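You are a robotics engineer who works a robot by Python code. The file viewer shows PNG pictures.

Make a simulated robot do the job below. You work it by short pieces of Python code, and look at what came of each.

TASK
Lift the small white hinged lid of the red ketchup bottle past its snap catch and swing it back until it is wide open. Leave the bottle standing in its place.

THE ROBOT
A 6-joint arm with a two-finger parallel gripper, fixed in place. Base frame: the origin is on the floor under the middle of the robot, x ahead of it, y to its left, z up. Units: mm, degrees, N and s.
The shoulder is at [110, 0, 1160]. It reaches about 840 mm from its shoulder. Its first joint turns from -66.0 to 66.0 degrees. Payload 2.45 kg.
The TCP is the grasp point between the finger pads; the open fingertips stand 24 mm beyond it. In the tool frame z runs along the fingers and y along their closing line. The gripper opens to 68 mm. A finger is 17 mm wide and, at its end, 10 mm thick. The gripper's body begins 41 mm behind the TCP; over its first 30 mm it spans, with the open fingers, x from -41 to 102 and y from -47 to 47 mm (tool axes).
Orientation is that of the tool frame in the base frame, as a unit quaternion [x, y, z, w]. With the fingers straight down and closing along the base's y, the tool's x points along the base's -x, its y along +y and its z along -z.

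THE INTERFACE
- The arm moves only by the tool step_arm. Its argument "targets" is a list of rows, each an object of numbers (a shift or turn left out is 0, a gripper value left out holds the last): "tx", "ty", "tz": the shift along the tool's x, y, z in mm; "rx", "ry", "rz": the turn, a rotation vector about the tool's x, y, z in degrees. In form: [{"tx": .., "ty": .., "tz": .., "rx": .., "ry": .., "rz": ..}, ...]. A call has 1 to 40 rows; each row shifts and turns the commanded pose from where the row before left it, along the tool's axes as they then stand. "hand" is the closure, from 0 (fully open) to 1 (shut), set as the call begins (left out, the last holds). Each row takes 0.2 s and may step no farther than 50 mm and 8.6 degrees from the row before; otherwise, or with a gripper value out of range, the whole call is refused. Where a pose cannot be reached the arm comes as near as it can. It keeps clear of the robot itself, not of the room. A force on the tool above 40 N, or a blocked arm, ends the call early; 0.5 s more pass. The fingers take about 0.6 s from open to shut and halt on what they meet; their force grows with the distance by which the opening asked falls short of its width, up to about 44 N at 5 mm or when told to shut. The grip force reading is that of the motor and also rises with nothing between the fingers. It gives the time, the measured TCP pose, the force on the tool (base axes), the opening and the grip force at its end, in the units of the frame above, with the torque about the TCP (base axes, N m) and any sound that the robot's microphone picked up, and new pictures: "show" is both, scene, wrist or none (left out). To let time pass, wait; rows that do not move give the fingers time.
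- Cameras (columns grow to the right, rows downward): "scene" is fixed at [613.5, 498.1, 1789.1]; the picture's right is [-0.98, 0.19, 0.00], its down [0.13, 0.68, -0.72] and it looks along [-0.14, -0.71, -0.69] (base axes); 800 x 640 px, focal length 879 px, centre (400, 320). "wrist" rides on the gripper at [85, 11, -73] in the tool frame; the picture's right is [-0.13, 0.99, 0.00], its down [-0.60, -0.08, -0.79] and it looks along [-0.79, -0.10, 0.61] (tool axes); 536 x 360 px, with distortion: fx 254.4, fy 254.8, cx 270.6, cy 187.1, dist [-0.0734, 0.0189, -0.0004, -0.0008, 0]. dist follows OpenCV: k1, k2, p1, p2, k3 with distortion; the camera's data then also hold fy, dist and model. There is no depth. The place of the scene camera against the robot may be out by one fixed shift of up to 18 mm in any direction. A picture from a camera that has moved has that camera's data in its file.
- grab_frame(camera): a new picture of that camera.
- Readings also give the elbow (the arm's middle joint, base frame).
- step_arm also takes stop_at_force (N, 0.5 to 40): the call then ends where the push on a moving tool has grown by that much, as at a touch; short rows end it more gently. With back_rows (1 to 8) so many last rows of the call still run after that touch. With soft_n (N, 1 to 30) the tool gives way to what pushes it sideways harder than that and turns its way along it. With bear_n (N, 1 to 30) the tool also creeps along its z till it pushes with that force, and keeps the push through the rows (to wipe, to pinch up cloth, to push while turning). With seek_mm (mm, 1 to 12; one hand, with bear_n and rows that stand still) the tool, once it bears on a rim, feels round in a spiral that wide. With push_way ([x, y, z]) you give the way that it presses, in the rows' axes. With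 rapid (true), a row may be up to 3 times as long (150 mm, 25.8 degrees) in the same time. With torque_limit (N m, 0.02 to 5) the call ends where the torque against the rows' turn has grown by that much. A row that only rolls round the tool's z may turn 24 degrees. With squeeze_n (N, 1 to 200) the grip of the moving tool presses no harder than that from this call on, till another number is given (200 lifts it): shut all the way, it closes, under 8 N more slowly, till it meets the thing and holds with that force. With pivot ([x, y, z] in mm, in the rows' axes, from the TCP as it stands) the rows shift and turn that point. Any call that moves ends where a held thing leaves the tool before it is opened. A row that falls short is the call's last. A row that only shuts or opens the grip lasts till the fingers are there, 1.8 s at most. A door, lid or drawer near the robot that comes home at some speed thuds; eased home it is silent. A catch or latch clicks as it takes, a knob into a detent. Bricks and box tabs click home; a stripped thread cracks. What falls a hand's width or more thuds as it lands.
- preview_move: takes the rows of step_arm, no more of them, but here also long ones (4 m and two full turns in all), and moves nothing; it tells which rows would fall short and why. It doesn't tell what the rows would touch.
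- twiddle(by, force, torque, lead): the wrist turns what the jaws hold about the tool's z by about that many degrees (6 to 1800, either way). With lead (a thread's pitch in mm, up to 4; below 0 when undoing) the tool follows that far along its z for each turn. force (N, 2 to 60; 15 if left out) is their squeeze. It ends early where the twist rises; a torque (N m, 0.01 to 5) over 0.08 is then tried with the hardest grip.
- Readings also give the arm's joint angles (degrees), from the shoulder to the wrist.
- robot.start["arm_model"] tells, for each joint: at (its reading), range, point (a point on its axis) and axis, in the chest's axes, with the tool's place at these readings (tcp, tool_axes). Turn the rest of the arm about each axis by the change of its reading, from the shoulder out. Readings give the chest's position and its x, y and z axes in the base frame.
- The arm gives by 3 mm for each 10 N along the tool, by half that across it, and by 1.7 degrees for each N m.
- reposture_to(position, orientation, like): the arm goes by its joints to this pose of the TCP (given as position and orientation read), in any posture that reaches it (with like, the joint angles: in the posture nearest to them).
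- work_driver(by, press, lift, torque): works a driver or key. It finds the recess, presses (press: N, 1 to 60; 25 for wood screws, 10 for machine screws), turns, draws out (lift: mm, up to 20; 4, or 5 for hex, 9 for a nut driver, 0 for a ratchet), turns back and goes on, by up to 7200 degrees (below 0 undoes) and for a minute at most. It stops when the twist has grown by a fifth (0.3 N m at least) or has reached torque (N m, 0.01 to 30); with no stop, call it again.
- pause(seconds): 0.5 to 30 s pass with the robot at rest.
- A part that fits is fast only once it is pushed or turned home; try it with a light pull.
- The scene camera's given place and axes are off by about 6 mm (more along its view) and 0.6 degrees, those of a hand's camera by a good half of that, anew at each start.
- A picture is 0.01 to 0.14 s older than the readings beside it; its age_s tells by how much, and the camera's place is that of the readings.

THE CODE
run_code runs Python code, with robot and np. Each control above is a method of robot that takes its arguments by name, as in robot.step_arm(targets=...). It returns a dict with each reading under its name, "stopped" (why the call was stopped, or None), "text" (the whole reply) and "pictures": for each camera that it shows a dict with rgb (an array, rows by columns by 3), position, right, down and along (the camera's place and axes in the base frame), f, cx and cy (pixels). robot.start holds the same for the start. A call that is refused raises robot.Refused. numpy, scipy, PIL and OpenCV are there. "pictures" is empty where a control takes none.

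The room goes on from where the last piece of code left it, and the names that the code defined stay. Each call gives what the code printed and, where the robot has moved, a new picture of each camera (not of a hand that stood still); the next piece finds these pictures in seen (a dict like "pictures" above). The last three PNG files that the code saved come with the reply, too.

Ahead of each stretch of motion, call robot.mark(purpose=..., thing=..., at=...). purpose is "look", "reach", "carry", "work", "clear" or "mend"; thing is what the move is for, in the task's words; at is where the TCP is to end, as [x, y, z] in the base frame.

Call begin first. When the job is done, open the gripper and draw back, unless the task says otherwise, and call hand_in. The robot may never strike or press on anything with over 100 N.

Request:
begin()

```text
The code runs in /workdir/runs/start0.
clock: 0.0
position: [369.6, 232.2, 1352.6]
orientation: [-0.001, 1.0, 0.001, 0.0]
contact_force: [-0.5, 0.2, -0.1]
torque: [0.02, 0.02, 0.0]
width: 68.0
gripper_force: 0.0
joint angles: [-41.8, -3.9, 0.0, 90.1, 0.0, 93.8, 41.8]
elbow: [114.8, 5.7, 1480.8]
chest position: [110.4, -0.8, 1160.5]
chest axes: [[1.0, 0.0004, 0.0], [-0.0004, 1.0, 0.0], [0.0, 0.0, 1.0]]
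at 0 s; pictures: scene, wrist
```

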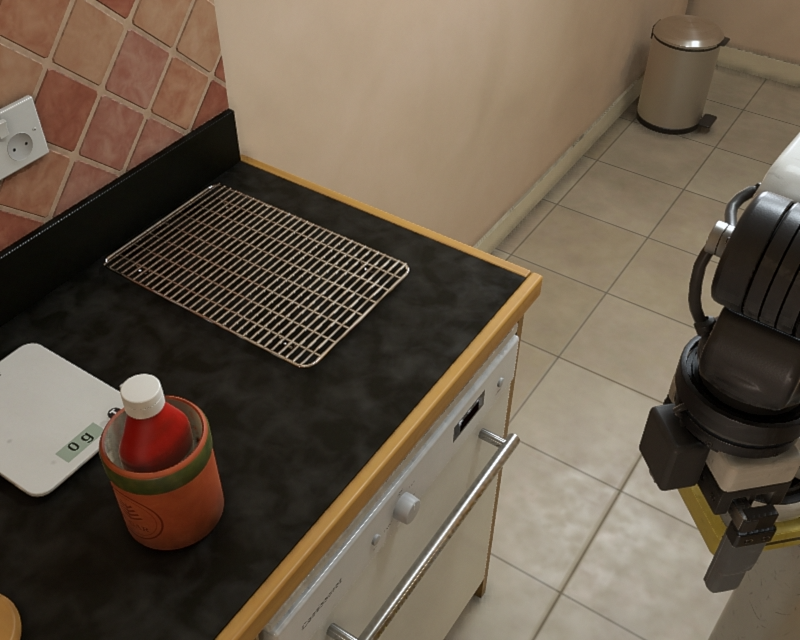

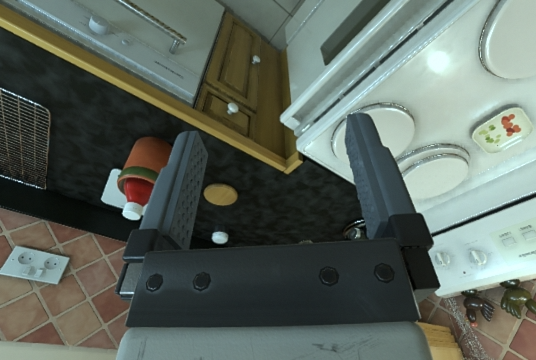

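```python
from PIL import Image
import cv2
s=robot.start
print({k:v for k,v in s.items() if k not in('pictures','text')})
for k,p in s['pictures'].items():
    print(k,{a:b for a,b in p.items() if a!='rgb'})
def crop(p,box,sc,name):
    im=Image.fromarray(p['rgb']).crop(box)
    im=im.resize((int(im.width*sc),int(im.height*sc)),Image.BICUBIC); im.save(name)
crop(s['pictures']['scene'],(80,350,240,560),5,'a.png')
crop(s['pictures']['wrist'],(90,120,200,240),8,'b.png')
crop(s['pictures']['scene'],(110,365,180,435),12,'c.png')
```

```text
{'stopped': None, 'clock': 0.0, 'position': [369.6, 232.2, 1352.6], 'orientation': [-0.001, 1.0, 0.001, 0.0], 'contact_force': [-0.5, 0.2, -0.1], 'torque': [0.02, 0.02, 0.0], 'width': 68.0, 'gripper_force': 0.0, 'joint angles': [-41.8, -3.9, 0.0, 90.1, 0.0, 93.8, 41.8], 'elbow': [114.8, 5.7, 1480.8], 'chest position': [110.4, -0.8, 1160.5], 'chest axes': [[1.0, 0.0004, 0.0], [-0.0004, 1.0, 0.0], [0.0, 0.0, 1.0]], 'arm_model': {'at': [-41.82, -3.91, 0.0, 90.07, -0.01, 93.83, 41.8], 'range': [[-64.0, 64.0], [-18.0, 155.0], [0.0, 0.0], [2.0, 147.0], [-164.0, 164.0], [-115.0, 115.0], [-172.0, 172.0]], 'point': [[0.0, 0.0, -118.0], [0.0, 0.0, 0.0], [-4.8, -4.3, 94.8], [5.2, 4.7, 318.0], [85.5, 76.5, 354.0], [259.0, 231.7, 369.6], [259.0, 231.7, 303.6]], 'axis': [[0.0, 0.0, -1.0], [-0.6668, 0.7453, 0.0], [0.0, 0.0, 0.0], [-0.6668, 0.7453, 0.0], [0.7436, 0.6653, 0.0669], [-0.6668, 0.7453, -0.0001], [0.0001, -0.0001, -1.0]], 'slides': [False, False, False, False, False, False, False], 'tcp': [259.0, 231.7, 192.6], 'tool_axes': [[-1.0, -0.0004, -0.0001], [-0.0004, 1.0, -0.0001], [0.0001, -0.0001, -1.0]]}}
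scene {'position': array([ 613.5,  498.1, 1789.1]), 'right': array([-0.9812,  0.1928,  0.    ]), 'down': array([ 0.1329,  0.6761, -0.7247]), 'along': array([-0.1398, -0.7111, -0.6891]), 'f': 879.2, 'cx': 400.0, 'cy': 320.0, 'age_s': 0.108}
wrist {'position': array([ 284.6,  242.1, 1425.6]), 'right': array([ 1.286e-01,  9.917e-01, -7.000e-04]), 'down': array([ 0.6046, -0.0778,  0.7927]), 'along': array([ 0.7861, -0.1025, -0.6096]), 'f': 254.4, 'cx': 270.6, 'cy': 187.1, 'fy': 254.8, 'dist': array([-0.0734,  0.0189, -0.0004, -0.0008,  0.    ]), 'model': 'radial', 'age_s': 0.098}
at 0 s; pictures: a.png, b.png, c.png
```

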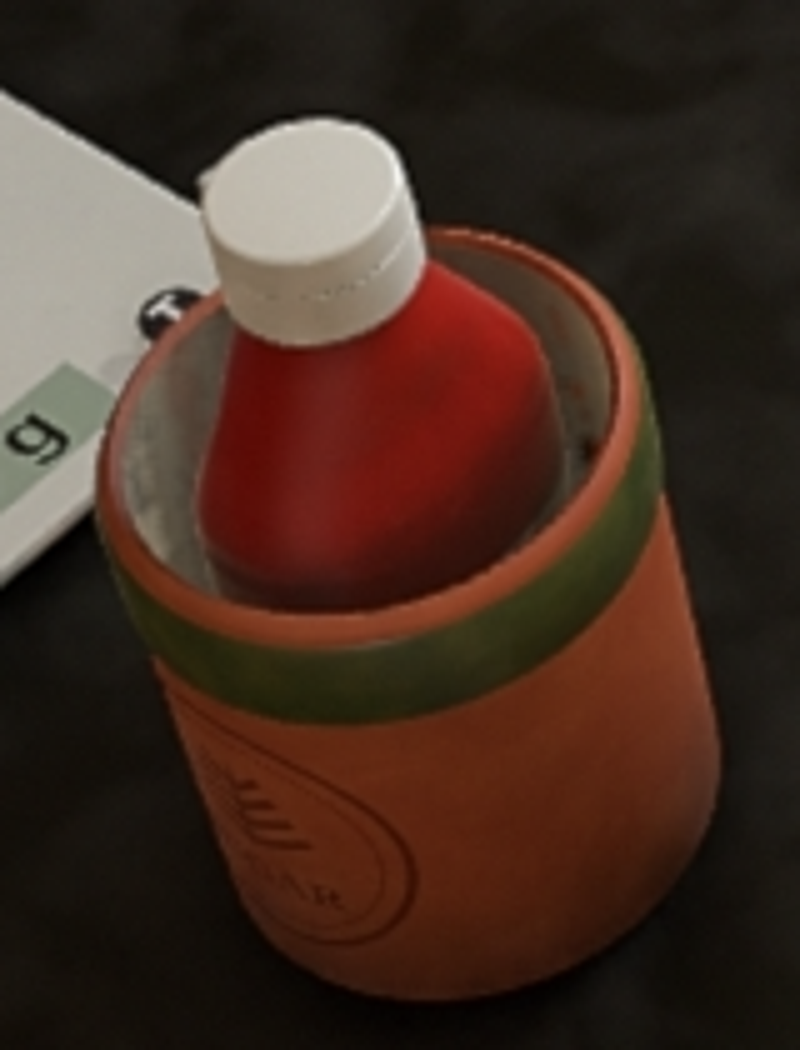

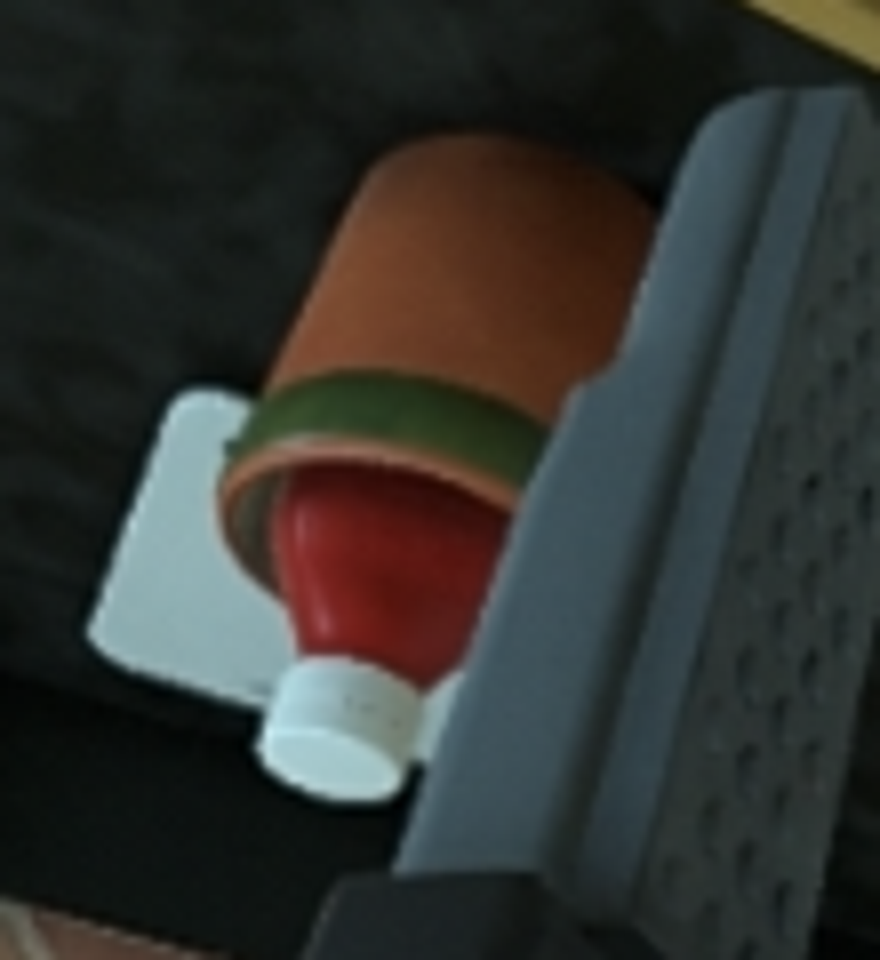

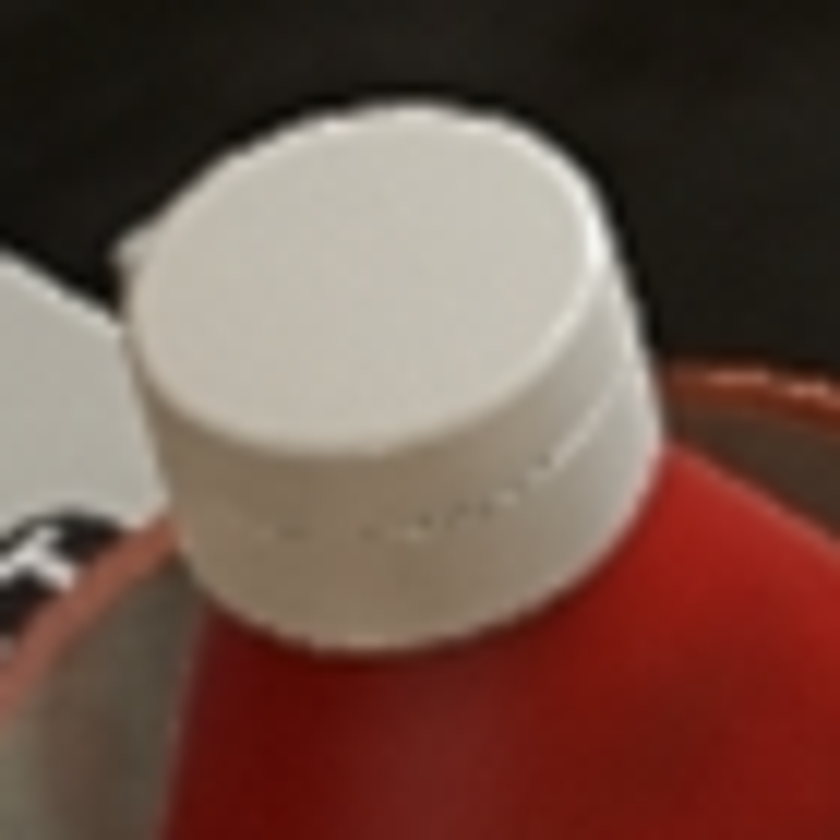

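```python
from scipy.spatial.transform import Rotation as Rot
def ray(p,u,v):
    if 'dist' in p:
        K=np.array([[p['f'],0,p['cx']],[0,p['fy'],p['cy']],[0,0,1]])
        x,y=cv2.undistortPoints(np.array([[[u,v]]],float),K,np.array(p['dist']))[0,0]
    else:
        x,y=(u-p['cx'])/p['f'],(v-p['cy'])/p['f']
    d=x*np.array(p['right'])+y*np.array(p['down'])+np.array(p['along'])
    return np.array(p['position'],float),d/np.linalg.norm(d)
def proj(p,X):
    X=np.atleast_2d(X)-np.array(p['position'])
    c=np.stack([X@p['right'],X@p['down'],X@p['along']],1)
    if 'dist' in p:
        K=np.array([[p['f'],0,p['cx']],[0,p['fy'],p['cy']],[0,0,1]])
        return cv2.projectPoints(c,np.zeros(3),np.zeros(3),K,np.array(p['dist']))[0][:,0]
    return np.stack([p['cx']+p['f']*c[:,0]/c[:,2],p['cy']+p['f']*c[:,1]/c[:,2]],1)
def tri(rs):
    A=np.zeros((3,3));b=np.zeros(3)
    for o,d in rs:
        M=np.eye(3)-np.outer(d,d);A+=M;b+=M@o
    X=np.linalg.solve(A,b)
    return X,[np.linalg.norm(np.cross(X-o,d)) for o,d in rs]
def atz(p,u,v,z):
    o,d=ray(p,u,v);return o+d*(z-o[2])/d[2]
S0=s['pictures']['scene'];W0=s['pictures']['wrist']
X,e=tri([ray(S0,110+368/12-.5,365+280/12-.5),ray(W0,90+332/8-.5,120+765/8-.5)]);print(X,e)
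print('dist',np.linalg.norm(X-S0['position']), (X-S0['position'])@S0['along'])
r=robot.grab_frame(camera='scene');print(r.keys())
def avg(cam,n=8):
    L=[]
    for i in range(n):
        r=robot.grab_frame(camera=cam); p=r['pictures'][cam]; L.append(p['rgb'].astype(float))
    p=dict(p);p['rgb']=np.mean(L,0).round().astype(np.uint8);return p
Sa=avg('scene');Wa=avg('wrist')
crop(Sa,(110,365,180,435),12,'c.png')
crop(Wa,(115,192,155,228),22,'b.png')
crop(Wa,(0,0,536,360),2.5,'a.png')
```

```text
[ 760.09512201 -160.72775251 1107.78591872] [np.float64(3.0248178035911453), np.float64(3.024817803591278)]
dist 959.0271188157897 917.4919501637253
dict_keys(['stopped', 'text', 'taken', 'pictures'])
at 0 s; pictures: c.png, b.png, a.png
```

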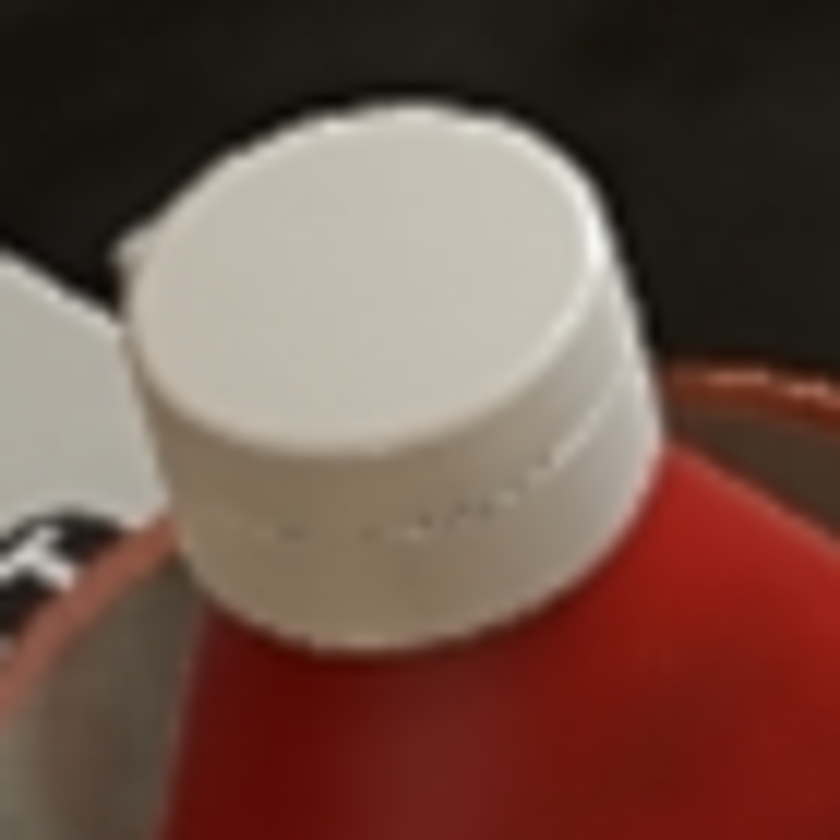

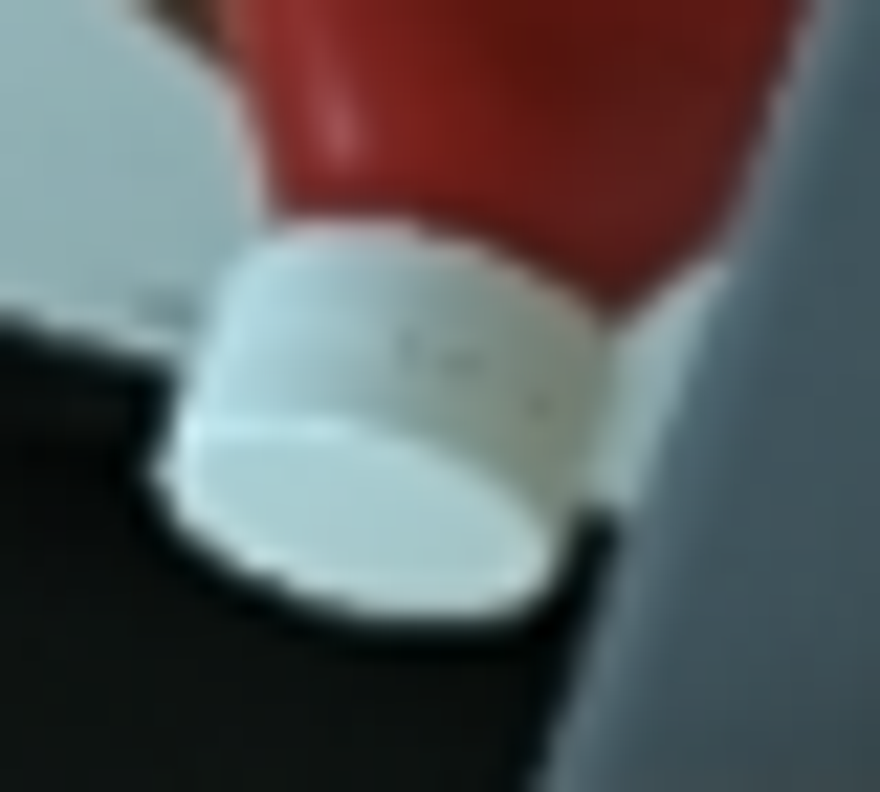

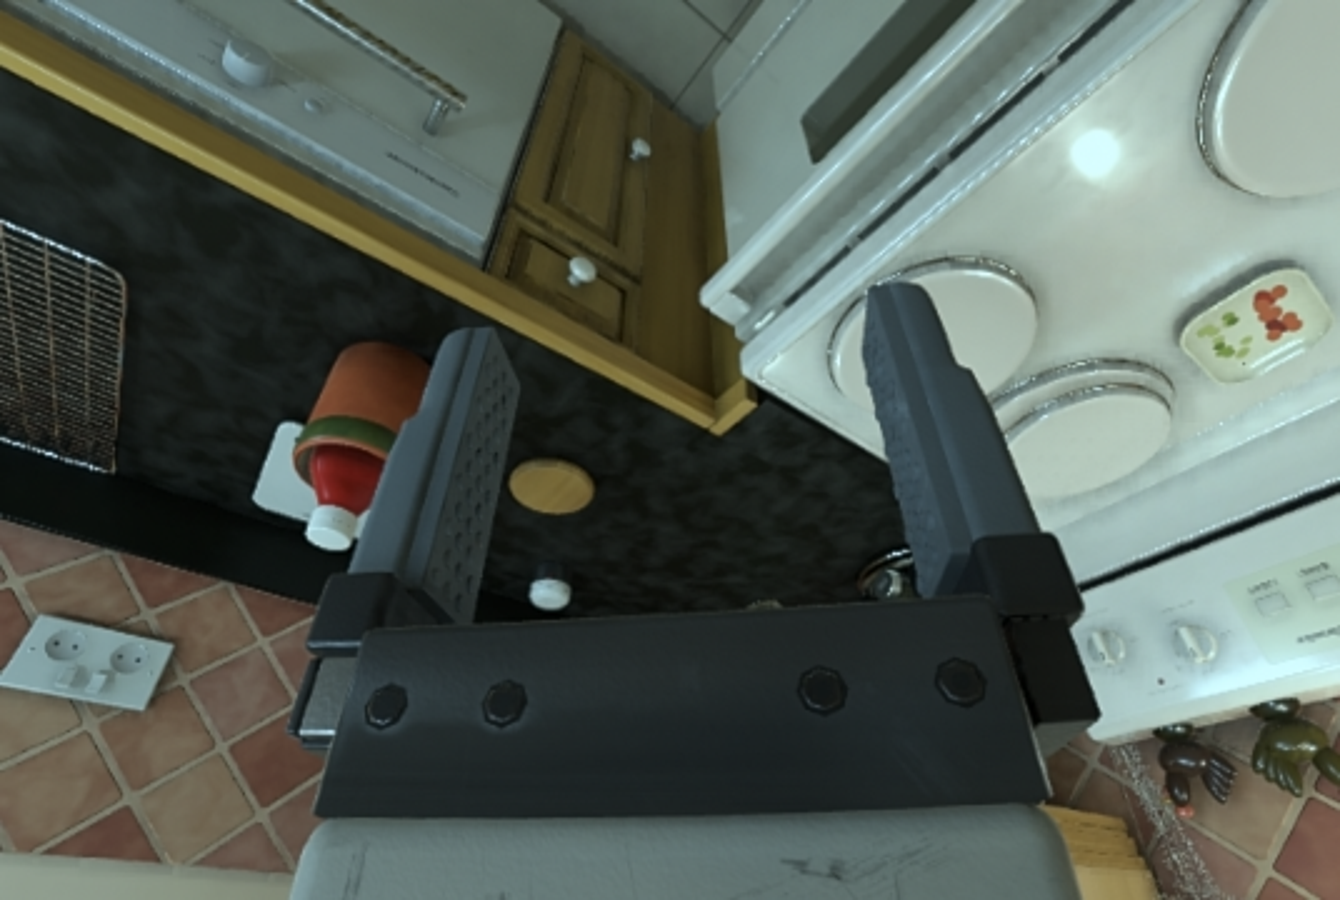

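```python
for z in (1108,1102,1097):
    print(z,[ (atz(Sa,110+u/12-.5,365+v/12-.5,z)-X).round(1) for u,v in [(112,255),(135,228),(165,210),(128,310),(608,240),(410,103),(330,455)]])
# coaster, knob
print('knob',tri([ray(Sa,410,510),ray(Wa,248/2.5,60/2.5)]))
print('rack corner',tri([ray(Sa,308,366),ray(Wa,122/2.5,277/2.5)]))
print('rack corner2',tri([ray(Sa,105,263),ray(Wa,113/2.5,471/2.5)]))
print('scale corner',tri([ray(Sa,32,344),ray(Wa,254/2.5,500/2.5)]))
for uv in [(220,640),(531,274),(240,160),(0,325)]: print(uv,atz(Sa,*uv,905).round())
for z in (1020,1030,1040,1050):
    P=np.array([atz(Sa,80+u/5,350+v/5,z) for u,v in [(97,480),(645,390),(450,228),(300,645),(160,345),(520,570),(580,275),(150,590)]])
    A=np.c_[2*P[:,:2],np.ones(len(P))];c=np.linalg.lstsq(A,(P[:,:2]**2).sum(1),rcond=None)[0];print(z,c[:2],np.sqrt(c[2]+c[0]**2+c[1]**2))
im=Sa['rgb'][365:435,110:180].astype(float)
im=np.clip((im-110)*2.4,0,255).astype(np.uint8)
Image.fromarray(im).resize((980,980),Image.LANCZOS).save('a.png')
```

```text
1108 [array([21.9, -2.9,  0.2]), array([20.1, -5.8,  0.2]), array([17.6, -7.5,  0.2]), array([20.4,  3.9,  0.2]), array([-20.3,   3.6,   0.2]), array([ -3.2, -16.4,   0.2]), array([ 2.9, 24.2,  0.2])]
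1102 [array([23.4, -8.8, -5.8]), array([ 21.6, -11.7,  -5.8]), array([ 19. , -13.3,  -5.8]), array([21.8, -1.9, -5.8]), array([-19.2,  -2.2,  -5.8]), array([ -1.9, -22.3,  -5.8]), array([ 4.2, 18.6, -5.8])]
1097 [array([ 24.7, -13.6, -10.8]), array([ 22.8, -16.5, -10.8]), array([ 20.2, -18.2, -10.8]), array([ 23.1,  -6.7, -10.8]), array([-18.3,  -7. , -10.8]), array([ -0.9, -27.3, -10.8]), array([  5.3,  13.9, -10.8])]
knob (array([ 459.61437124, -213.94687533,  726.25243801]), [np.float64(3.955406480504691), np.float64(3.9554064805048035)])
rack corner (array([ 575.80087207, -356.30755571,  901.19034181]), [np.float64(3.336897413519379), np.float64(3.336897413519156)])
rack corner2 (array([ 862.71366291, -638.6081565 ,  902.63431435]), [np.float64(3.380384243120626), np.float64(3.3803842431205995)])
scale corner (array([ 958.08062394, -478.23838778,  899.67862179]), [np.float64(4.198978098995275), np.float64(4.198978098995372)])
(220, 640) [715.  30. 905.]
(531, 274) [ 216. -476.  905.]
(240, 160) [ 637. -881.  905.]
(0, 325) [1005. -516.  905.]
1020 [ 762.38636289 -165.49620086] 58.94093390248013
1030 [ 760.45051108 -156.86798345] 58.17457148013203
1040 [ 758.51465927 -148.23976604] 57.40820905779857
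1050 [ 756.57880745 -139.61154863] 56.641846635454435
at 0 s; pictures: a.png
```

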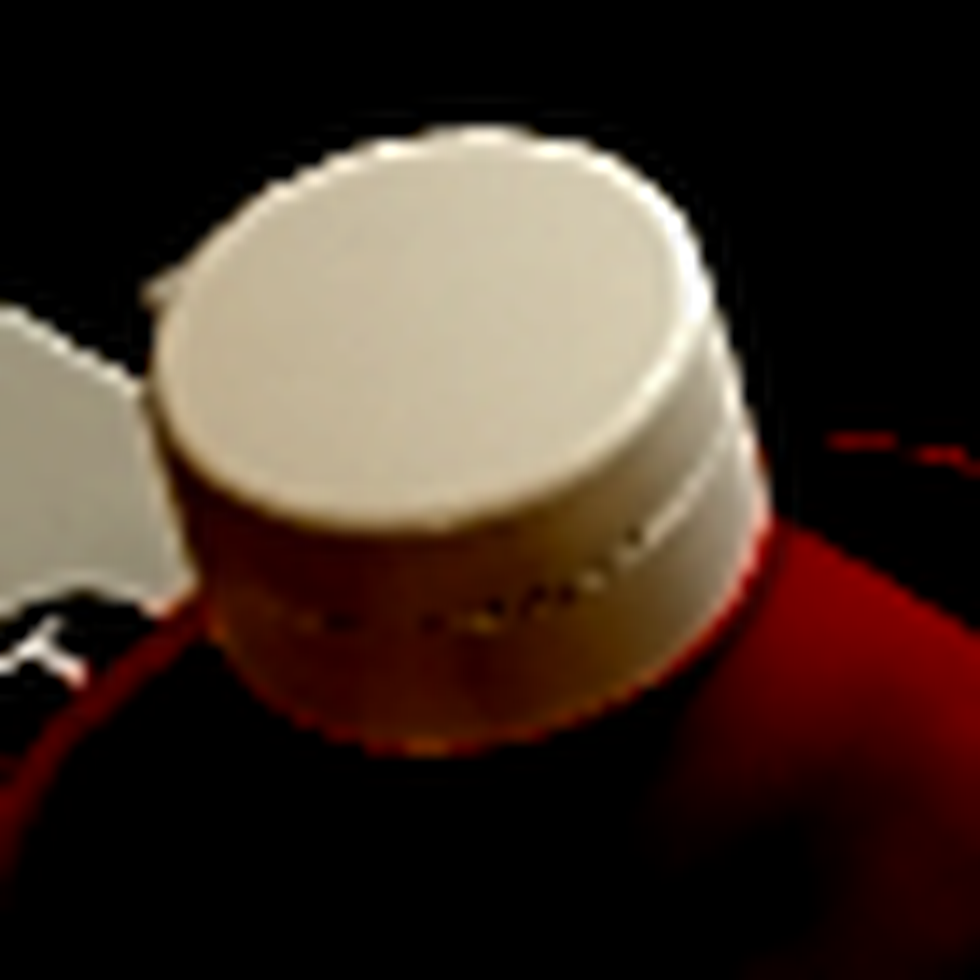

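```python
from scipy.optimize import least_squares
from scipy.spatial.transform import Slerp
am=s['arm_model'];CH=np.array(s['chest position'])
def fk(q):
    R=np.eye(3);t=np.zeros(3);pts=[]
    for i in range(7):
        a=np.array(am['axis'][i]);p=np.array(am['point'][i]);pts.append(R@p+t+CH)
        if np.linalg.norm(a)<.5: continue
        Ri=Rot.from_rotvec(a/np.linalg.norm(a)*np.radians(q[i]-am['at'][i])).as_matrix()
        t=t+R@(p-Ri@p);R=R@Ri
    return R@np.array(am['tcp'])+t+CH,R@np.array(am['tool_axes']).T,pts
def ik(P,R,q0):
    idx=[0,1,3,4,5,6]
    def f(x):
        q=np.zeros(7);q[idx]=x;p,r,_=fk(q)
        return np.r_[p-P,200*Rot.from_matrix(r@R.T).as_rotvec()]
    o=least_squares(f,np.array(q0)[idx]);q=np.zeros(7);q[idx]=o.x
    return q,np.linalg.norm(o.fun)
K=np.array([0,0,1.])
def ori(az,th):
    u=np.array([np.cos(np.radians(az)),np.sin(np.radians(az)),0]);t=np.radians(th)
    z=np.sin(t)*u-np.cos(t)*K;x=np.cos(t)*u+np.sin(t)*K
    return np.stack([x,np.cross(z,x),z],1)
def rows_from(poses,P,R):
    out=[]
    for p,r in poses:
        d=R.T@(p-P);w=np.degrees(Rot.from_matrix(R.T@r).as_rotvec())
        out.append(dict(zip(('tx','ty','tz','rx','ry','rz'),map(float,np.r_[d,w]))));P,R=p,r
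    return out
def line(P0,R0,P1,R1,n,ease=True):
    sl=Slerp([0,1],Rot.from_matrix([R0,R1]))
    w=np.ones(n)
    if ease and n>=5: w[0]=w[-1]=.45;w[1]=w[-2]=.8
    ts=np.clip(np.cumsum(w)/w.sum(),0,1)
    return [(P0+(P1-P0)*t,sl(t).as_matrix()) for t in ts]
Pc=np.array(s['position']);Rc=Rot.from_quat(s['orientation']).as_matrix()
C=np.array([760,-159,1108.]);u=np.array([1,-1,0])/2**.5
for th in (20,25,30,35):
    R1=ori(-45,th);P1=C-R1[:,2]*(24+45)
    q=s['joint angles']
    for p,r in line(Pc,Rc,P1,R1,19):
        q,e=ik(p,r,q)
        if th==25: print('   ',p.round(),q.round(),round(e,2))
    print(th,P1.round(),q.round(1),e)
for th in (12,15,20,30,45,60,75,90):
    R1=ori(-45,th);P1=C-8*K-R1[:,2]*24
    q,e=ik(P1,R1,q);print(th,q.round(1),round(e,2))
```

```text
20 [ 743. -142. 1173.] [   9.5   47.9    0.    49.   -12.5   67.1 -141.2] 3.628546228112891e-13
    [ 379.  223. 1348.] [-40.  -3.   0.  90.  -0.  94.  36.] 0.0
    [ 396.  206. 1340.] [-36.  -2.   0.  91.  -1.  93.  27.] 0.0
    [ 417.  185. 1329.] [-32.  -1.   0.  91.  -3.  93.  15.] 0.0
    [ 438.  163. 1319.] [-29.   1.   0.  91.  -4.  92.   4.] 0.0
    [ 459.  142. 1308.] [-25.   3.   0.  90.  -6.  91.  -7.] 0.0
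    [ 481.  121. 1298.] [-22.   5.   0.  90.  -8.  89. -17.] 0.0
    [ 502.  100. 1288.] [-19.   7.   0.  89. -10.  87. -28.] 0.0
    [ 523.   79. 1277.] [-16.  10.   0.  88. -12.  85. -38.] 0.0
    [ 544.   57. 1267.] [-13.  12.   0.  87. -14.  82. -47.] 0.0
    [ 565.   36. 1256.] [-11.  15.   0.  85. -16.  80. -57.] 0.0
    [ 586.   15. 1246.] [ -8.  18.   0.  84. -17.  77. -66.] 0.0
    [ 607.   -6. 1236.] [ -6.  21.   0.  82. -19.  74. -76.] 0.0
    [ 628.  -27. 1225.] [ -3.  24.   0.  79. -20.  71. -85.] 0.0
    [ 650.  -48. 1215.] [ -1.  27.   0.  76. -20.  68. -94.] 0.0
    [ 671.  -70. 1204.] [   1.   30.    0.   73.  -20.   65. -104.] 0.0
    [ 692.  -91. 1194.] [   4.   34.    0.   69.  -20.   63. -114.] 0.0
    [ 713. -112. 1184.] [   6.   38.    0.   65.  -19.   61. -124.] 0.0
    [ 730. -129. 1175.] [   7.   42.    0.   60.  -18.   60. -132.] 0.0
    [ 739. -138. 1171.] [   8.   44.    0.   57.  -17.   59. -137.] 0.0
25 [ 739. -138. 1171.] [   8.4   43.8    0.    57.3  -17.    59.5 -137.2] 1.0195276592542663e-09
30 [ 736. -135. 1168.] [   7.2   40.7    0.    64.3  -22.6   52.7 -131.9] 5.688013858615423e-10
35 [ 732. -131. 1165.] [   6.1   38.2    0.    70.4  -29.6   46.8 -125.3] 7.967975051190325e-10
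12 [  11.7   60.1    0.    34.2   -6.8   75.7 -145.6] 0.0
15 [  11.2   56.8    0.    40.7   -8.8   70.2 -144.1] 0.0
20 [  10.3   52.6    0.    49.1  -12.7   62.2 -141. ] 0.0
30 [   8.6   46.8    0.    61.8  -23.2   48.9 -131.7] 0.0
45 [   6.    42.3    0.    75.2  -50.    35.5 -106. ] 0.0
60 [  3.8  41.8   0.   84.  -87.5  34.8 -69.4] 0.0
75 [   2.3   44.6    0.    88.6 -114.4   46.   -43.4] 0.0
90 [   1.8   50.2    0.    89.  -128.9   61.6  -30.5] 0.0
at 0 s; pictures: none, as the robot has not moved
```

```python
Rt0=Rot.from_quat(s['orientation']).as_matrix()
camT=dict(position=Rt0.T@(W0['position']-np.array(s['position'])),**{k:Rt0.T@W0[k] for k in('right','down','along')})
print(camT)
def wcam(P,R):
    p={k:W0[k] for k in('f','fy','cx','cy','dist')};p['position']=P+R@camT['position']
    for k in('right','down','along'):p[k]=R@camT[k]
    return p
R1=ori(-45,22);P1=C-R1[:,2]*(24+40)
path=line(Pc,Rc,P1,R1,19)
for i,(p,r) in enumerate(path):
    w=wcam(p,r);print(i,p.round(),(w['position']-C).round(),proj(w,C).round())
rows=rows_from(path,Pc,Rc)
print(rows[5])
print(robot.preview_move(targets=rows)['text'])
```

```text
{'position': array([ 84.97988404,  10.21595977, -72.97988404]), 'right': array([-0.13058314,  0.99143743,  0.00268314]), 'down': array([-0.60444478, -0.07742349, -0.79285522]), 'along': array([-0.78589221, -0.10529098,  0.60939221])}
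0 [ 379.  223. 1348.] [-466.  387.  313.] [[121. 208.]]
1 [ 396.  205. 1339.] [-448.  363.  305.] [[101. 196.]]
2 [ 418.  184. 1329.] [-425.  332.  296.] [[ 77. 177.]]
3 [ 439.  163. 1318.] [-401.  302.  286.] [[ 53. 155.]]
4 [ 460.  141. 1308.] [-376.  272.  277.] [[ 31. 129.]]
5 [ 482.  120. 1297.] [-349.  243.  268.] [[11. 98.]]
6 [ 503.   99. 1286.] [-322.  215.  260.] [[-6. 63.]]
7 [ 524.   77. 1276.] [-294.  187.  251.] [[-18.  25.]]
8 [ 546.   56. 1265.] [-265.  161.  242.] [[-24. -17.]]
9 [ 567.   34. 1255.] [-235.  135.  233.] [[-19. -58.]]
10 [ 588.   13. 1244.] [-205.  111.  225.] [[ -0. -93.]]
11 [ 610.   -8. 1234.] [-174.   88.  216.] [[  34. -114.]]
12 [ 631.  -30. 1223.] [-144.   67.  207.] [[  80. -117.]]
13 [ 652.  -51. 1212.] [-113.   47.  198.] [[ 132. -101.]]
14 [ 674.  -73. 1202.] [-83.  27. 189.] [[180. -70.]]
15 [ 695.  -94. 1191.] [-53.  10. 180.] [[222. -27.]]
16 [ 716. -115. 1181.] [-24.  -7. 171.] [[253.  24.]]
17 [ 733. -132. 1172.] [ -1. -20. 163.] [[268.  68.]]
18 [ 743. -142. 1167.] [ 12. -27. 159.] [[273.  93.]]
{'tx': -7.397006445112061, 'ty': -28.448627521502846, 'tz': 12.679137109811794, 'rx': 1.4788667727588, 'ry': 0.6205882681896217, 'rz': -7.591313806043294}
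every row is in reach
at 0 s; pictures: scene, wrist
```

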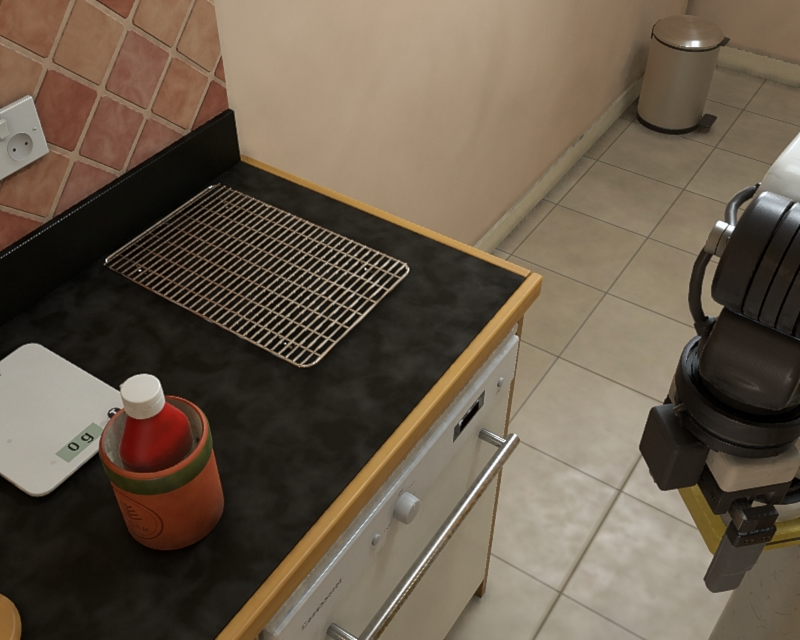

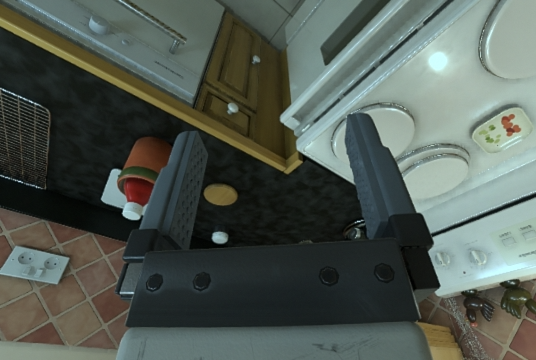

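```python
robot.mark(purpose='reach',thing='white hinged lid of the ketchup bottle',at=[float(v) for v in P1.round()])
r=robot.step_arm(targets=rows,hand=0)
Pc,Rc=path[-1]
print(r['text'])
r1=r
S1=avg('scene',4);W1=avg('wrist',4)
crop(W1,(210,30,340,160),7,'a.png')
crop(S1,(70,280,240,460),5,'b.png')
```

```text
clock: 4.3
position: [742.2, -144.9, 1168.8]
orientation: [0.906, -0.377, 0.178, 0.073]
contact_force: [0.1, -0.3, 0.4]
torque: [0.0, 0.0, 0.01]
width: 68.0
gripper_force: 0.0
joint angles: [9.5, 46.4, 0.0, 52.5, -14.1, 63.5, -139.9]
elbow: [354.6, -41.8, 1358.1]
joints allow a turn about the tool's z of: [310.0, -30.0]
chest position: [110.4, -0.8, 1160.5]
chest axes: [[1.0, 0.0, 0.0], [0.0, 1.0, 0.0], [0.0, 0.0, 1.0]]
at 4 s; pictures: scene, wrist, a.png, b.png
```

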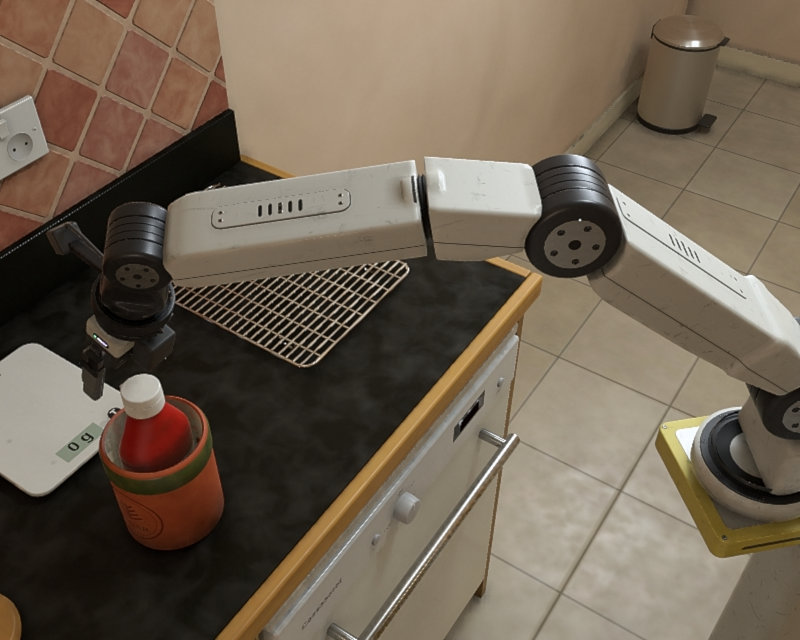

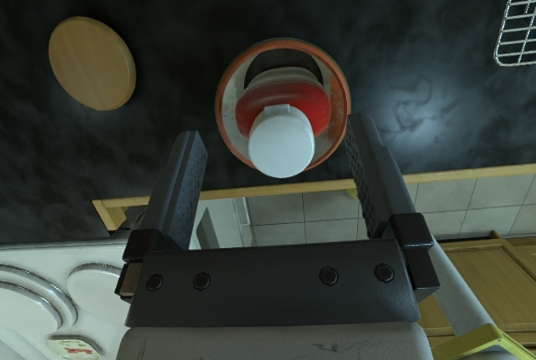

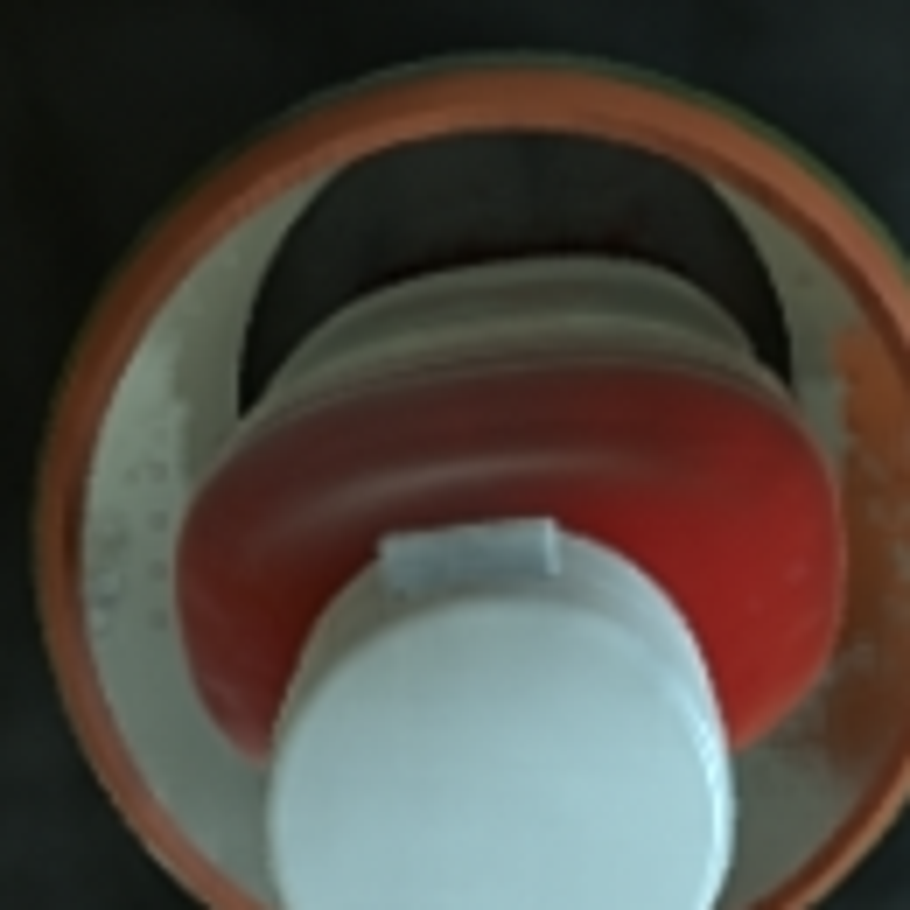

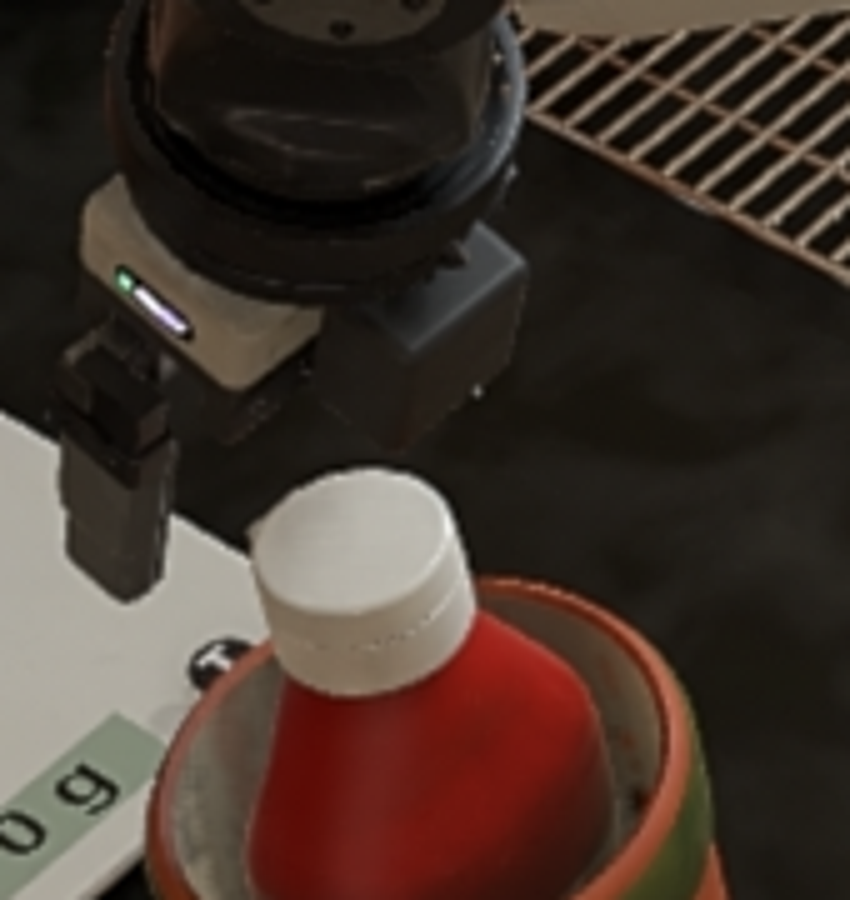

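```python
print({a:b for a,b in W1.items() if a!='rgb'})
W1=avg('wrist',10)
crop(W1,(240,95,325,185),11,'a.png')
im=W1['rgb'][95:135,250:310].astype(float)
im=np.clip((im-50)*2.0,0,255).astype(np.uint8)
Image.fromarray(im).resize((1200,800),Image.LANCZOS).save('b.png')
print(tri([ray(W1,282,146),ray(Wa,115+365/22-.5,192+520/22-.5)]))
print(tri([ray(W1,282,146),ray(Sa,110+368/12-.5,365+280/12-.5)]))
Pm=np.array(r1['position']);Rm=Rot.from_quat(r1['orientation']).as_matrix()
print(Pc,Pm,np.degrees(Rot.from_matrix(Rc.T@Rm).as_rotvec()))
def overlay(p,pts,box,sc,name,cols=None):
    im=np.array(Image.fromarray(p['rgb']).crop(box).resize((int((box[2]-box[0])*sc),int((box[3]-box[1])*sc)),Image.BICUBIC))
    for j,P in enumerate(pts):
        for a,b in proj(p,P):
            cv2.circle(im,(int((a+.5-box[0])*sc),int((b+.5-box[1])*sc)),2,[(255,255,0),(0,255,0),(255,0,255),(0,200,255)][j%4],-1)
    Image.fromarray(im).save(name)
tips=np.array([[x,y,24] for x in(-8.5,8.5) for y in(-44,-34,34,44)])
overlay(S1,[Pm+tips@Rm.T],(70,280,240,460),5,'c.png')
```

```text
{'position': array([ 770.7, -188.7, 1267.3]), 'right': array([-0.7881, -0.6136, -0.0483]), 'down': array([-0.5479,  0.6636,  0.5092]), 'along': array([-0.2805,  0.4278, -0.8592]), 'f': 254.4, 'cx': 270.6, 'cy': 187.1, 'fy': 254.8, 'dist': array([-0.0734,  0.0189, -0.0004, -0.0008,  0.    ]), 'model': 'radial', 'age_s': 0.09}
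(array([ 736.72788689, -143.98487477, 1124.70497449]), [np.float64(0.583687318347891), np.float64(0.5836873183479458)])
(array([ 746.77298883, -142.26782123, 1127.46681627]), [np.float64(10.133074166596883), np.float64(10.133074166596643)])
[ 743.0472408  -142.0472408  1167.33976669] [ 742.2 -144.9 1168.8] [0.04107026 0.18445531 0.19375897]
at 4 s; pictures: a.png, b.png, c.png
```

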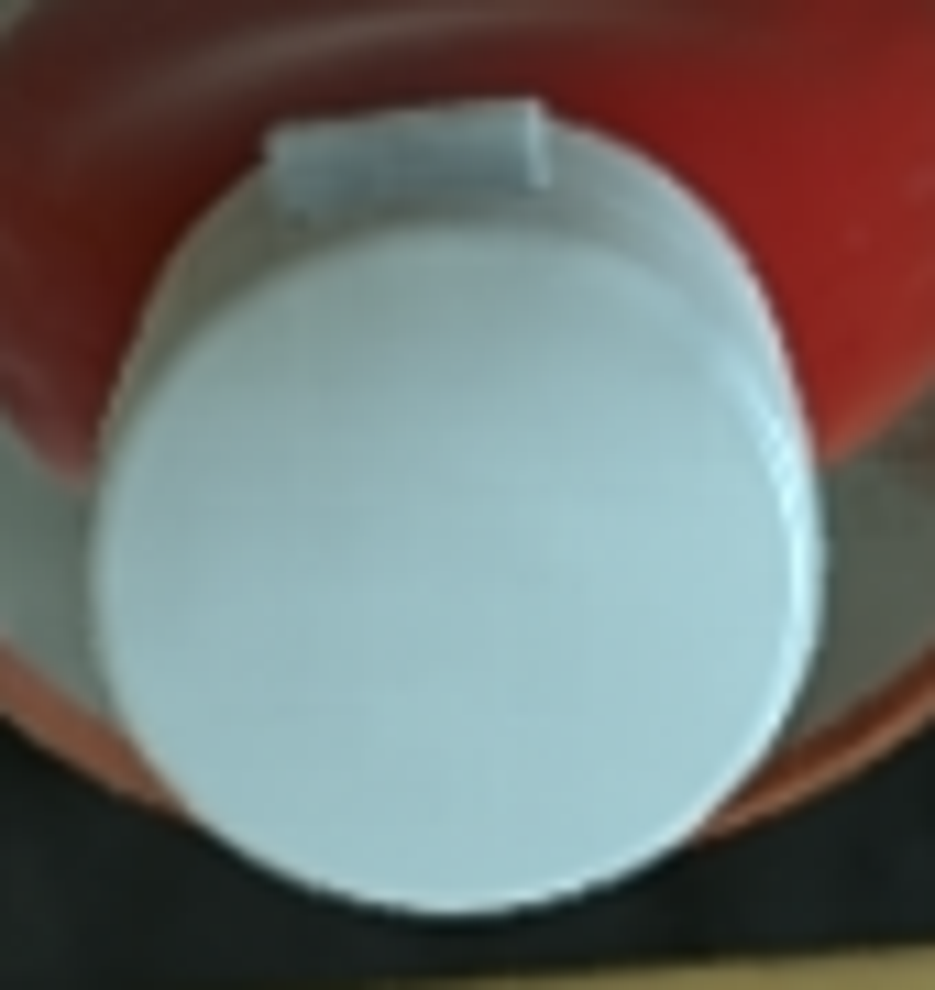

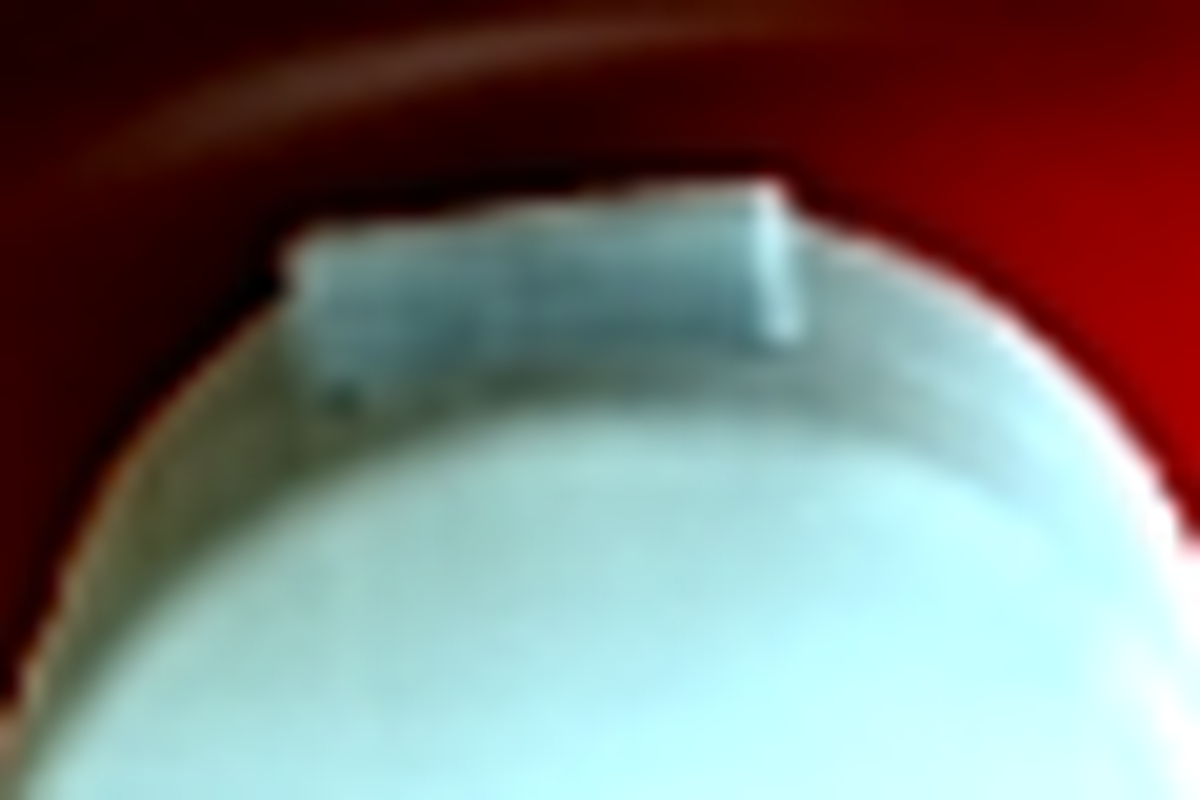

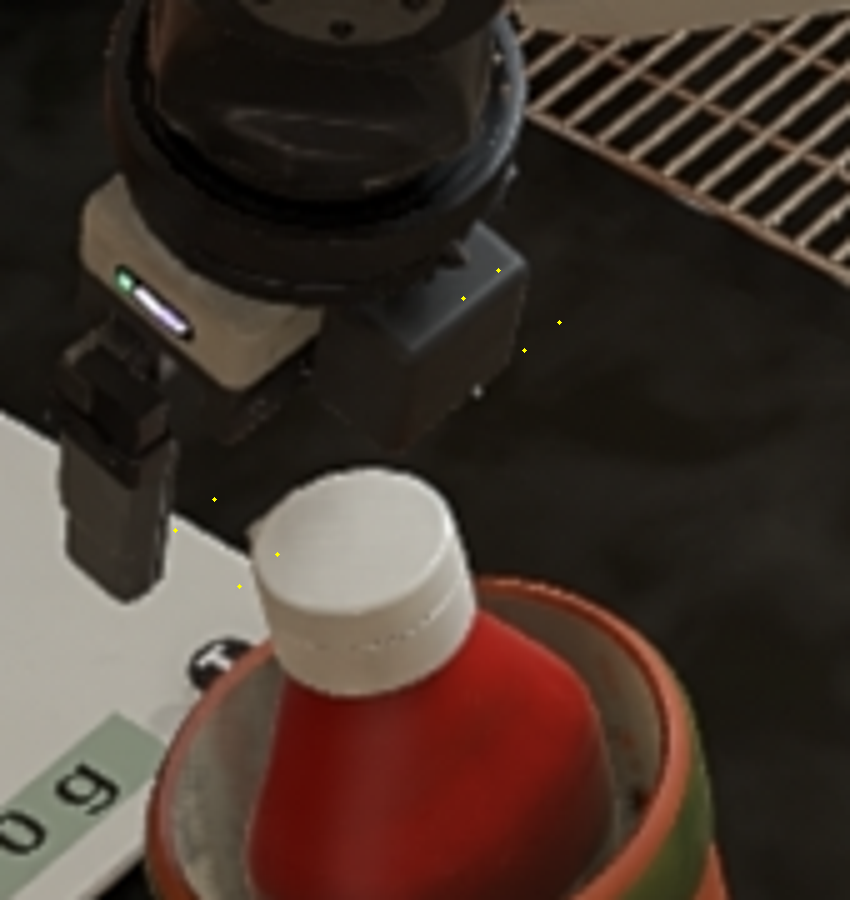

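```python
def px(box,sc,L): return np.array([[box[0]+a/sc-.5,box[1]+b/sc-.5] for a,b in L])
def circfit(P):
    A=np.c_[2*P[:,:2],np.ones(len(P))];c=np.linalg.lstsq(A,(P[:,:2]**2).sum(1),rcond=None)[0]
    R=np.sqrt(c[2]+c[0]**2+c[1]**2);return c[:2],R,(np.linalg.norm(P[:,:2]-c[:2],axis=1)-R).round(1)
wtop=px((240,95),11,[(92,580),(822,560),(450,915),(470,225),(200,810),(700,840),(170,370),(730,350),(110,680),(800,680)])
for z in (1122,1124.7):
    print(z,circfit(np.array([atz(W1,*p,z) for p in wtop])))
z=1124.7
c,Rr,_=circfit(np.array([atz(W1,*p,z) for p in wtop]));C=np.r_[c,z]
# shift scene camera so that cap centre matches
stop=px((110,365),12,[(128,310),(610,240),(410,103),(330,455),(200,185),(560,140),(520,385),(190,420)])
Sc=dict(Sa)
for it in range(3):
    c2,R2,e=circfit(np.array([atz(Sc,*p,z) for p in stop]));d=C-np.r_[c2,z]
    v=C-Sc['position'];v/=np.linalg.norm(v);Sc['position']=Sc['position']+d-v*(d@v)
print(Sc['position']-Sa['position'],R2,e)
n1=tri([ray(Sc,*px((110,365),12,[(112,252)])[0]),ray(W1,*px((240,95),11,[(266,130)])[0])]);print(n1[0]-C,n1[1])
for dz in (-3,-6,-9,-12):
    N=np.array([atz(W1,*p,z+dz) for p in px((240,95),11,[(266,130),(540,98),(283,218),(551,190)])])-C
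    d=N[0]-N[1];az=np.arctan2(d[1],d[0])-np.pi/2;uu=np.array([np.cos(az),np.sin(az),0]);vv=np.cross(K,uu)
    print(dz,np.degrees(az),(N@uu).round(1),(N@vv).round(1),np.linalg.norm(N[:,:2],axis=1).round(1))
def circ(C,R,n=48): a=np.linspace(0,2*np.pi,n,endpoint=False);return C+R*np.c_[np.cos(a),np.sin(a),0*a]
overlay(Sc,[circ(C,Rr),circ(C-10*K,Rr),circ(C-25*K,Rr)],(110,365,180,435),12,'a.png')
overlay(W1,[circ(C,Rr),circ(C-10*K,Rr),circ(C-25*K,Rr)],(240,95,325,185),11,'b.png')
S1c=dict(S1);S1c['position']=Sc['position']
S1c['rgb']=(255*(S1['rgb']/255.)**.6).astype(np.uint8)
overlay(S1c,[Pm+tips@Rm.T],(70,330,180,430),9,'c.png')
```

```text
1122 (array([ 735.10009585, -141.90623835]), np.float64(20.204614388778616), array([ 0.1, -0.1, -0.1,  0.3, -0.2,  0.5, -0.2, -0.2,  0.1, -0.3]))
1124.7 (array([ 735.76162195, -142.77577143]), np.float64(19.82916732168948), array([ 0.1, -0.1, -0.1,  0.3, -0.2,  0.5, -0.2, -0.2,  0.1, -0.3]))
[-20.39952812  -2.85369463  -1.00026106] 19.874144377754856 [ 0.1 -0.  -0.   0.2 -0.2  0.3 -0.3  0. ]
[ 22.79405545 -12.16081938  -5.40116105] [np.float64(0.050172130700633914), np.float64(0.05017213070065834)]
-3 -44.81825130703481 [25.2 25.2 20.6 20.5] [ 7.1 -7.   6.9 -7.1] [26.2 26.2 21.8 21.7]
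-6 -44.81825130703465 [24.6 24.6 19.9 19.8] [ 7.5 -6.9  7.2 -7.1] [25.7 25.5 21.2 21. ]
-9 -44.81825130703451 [23.9 23.9 19.1 19. ] [ 7.8 -6.9  7.5 -7. ] [25.2 24.9 20.6 20.3]
-12 -44.81825130703467 [23.3 23.3 18.4 18.3] [ 8.1 -6.9  7.8 -7. ] [24.6 24.3 20.  19.6]
at 4 s; pictures: a.png, b.png, c.png
```

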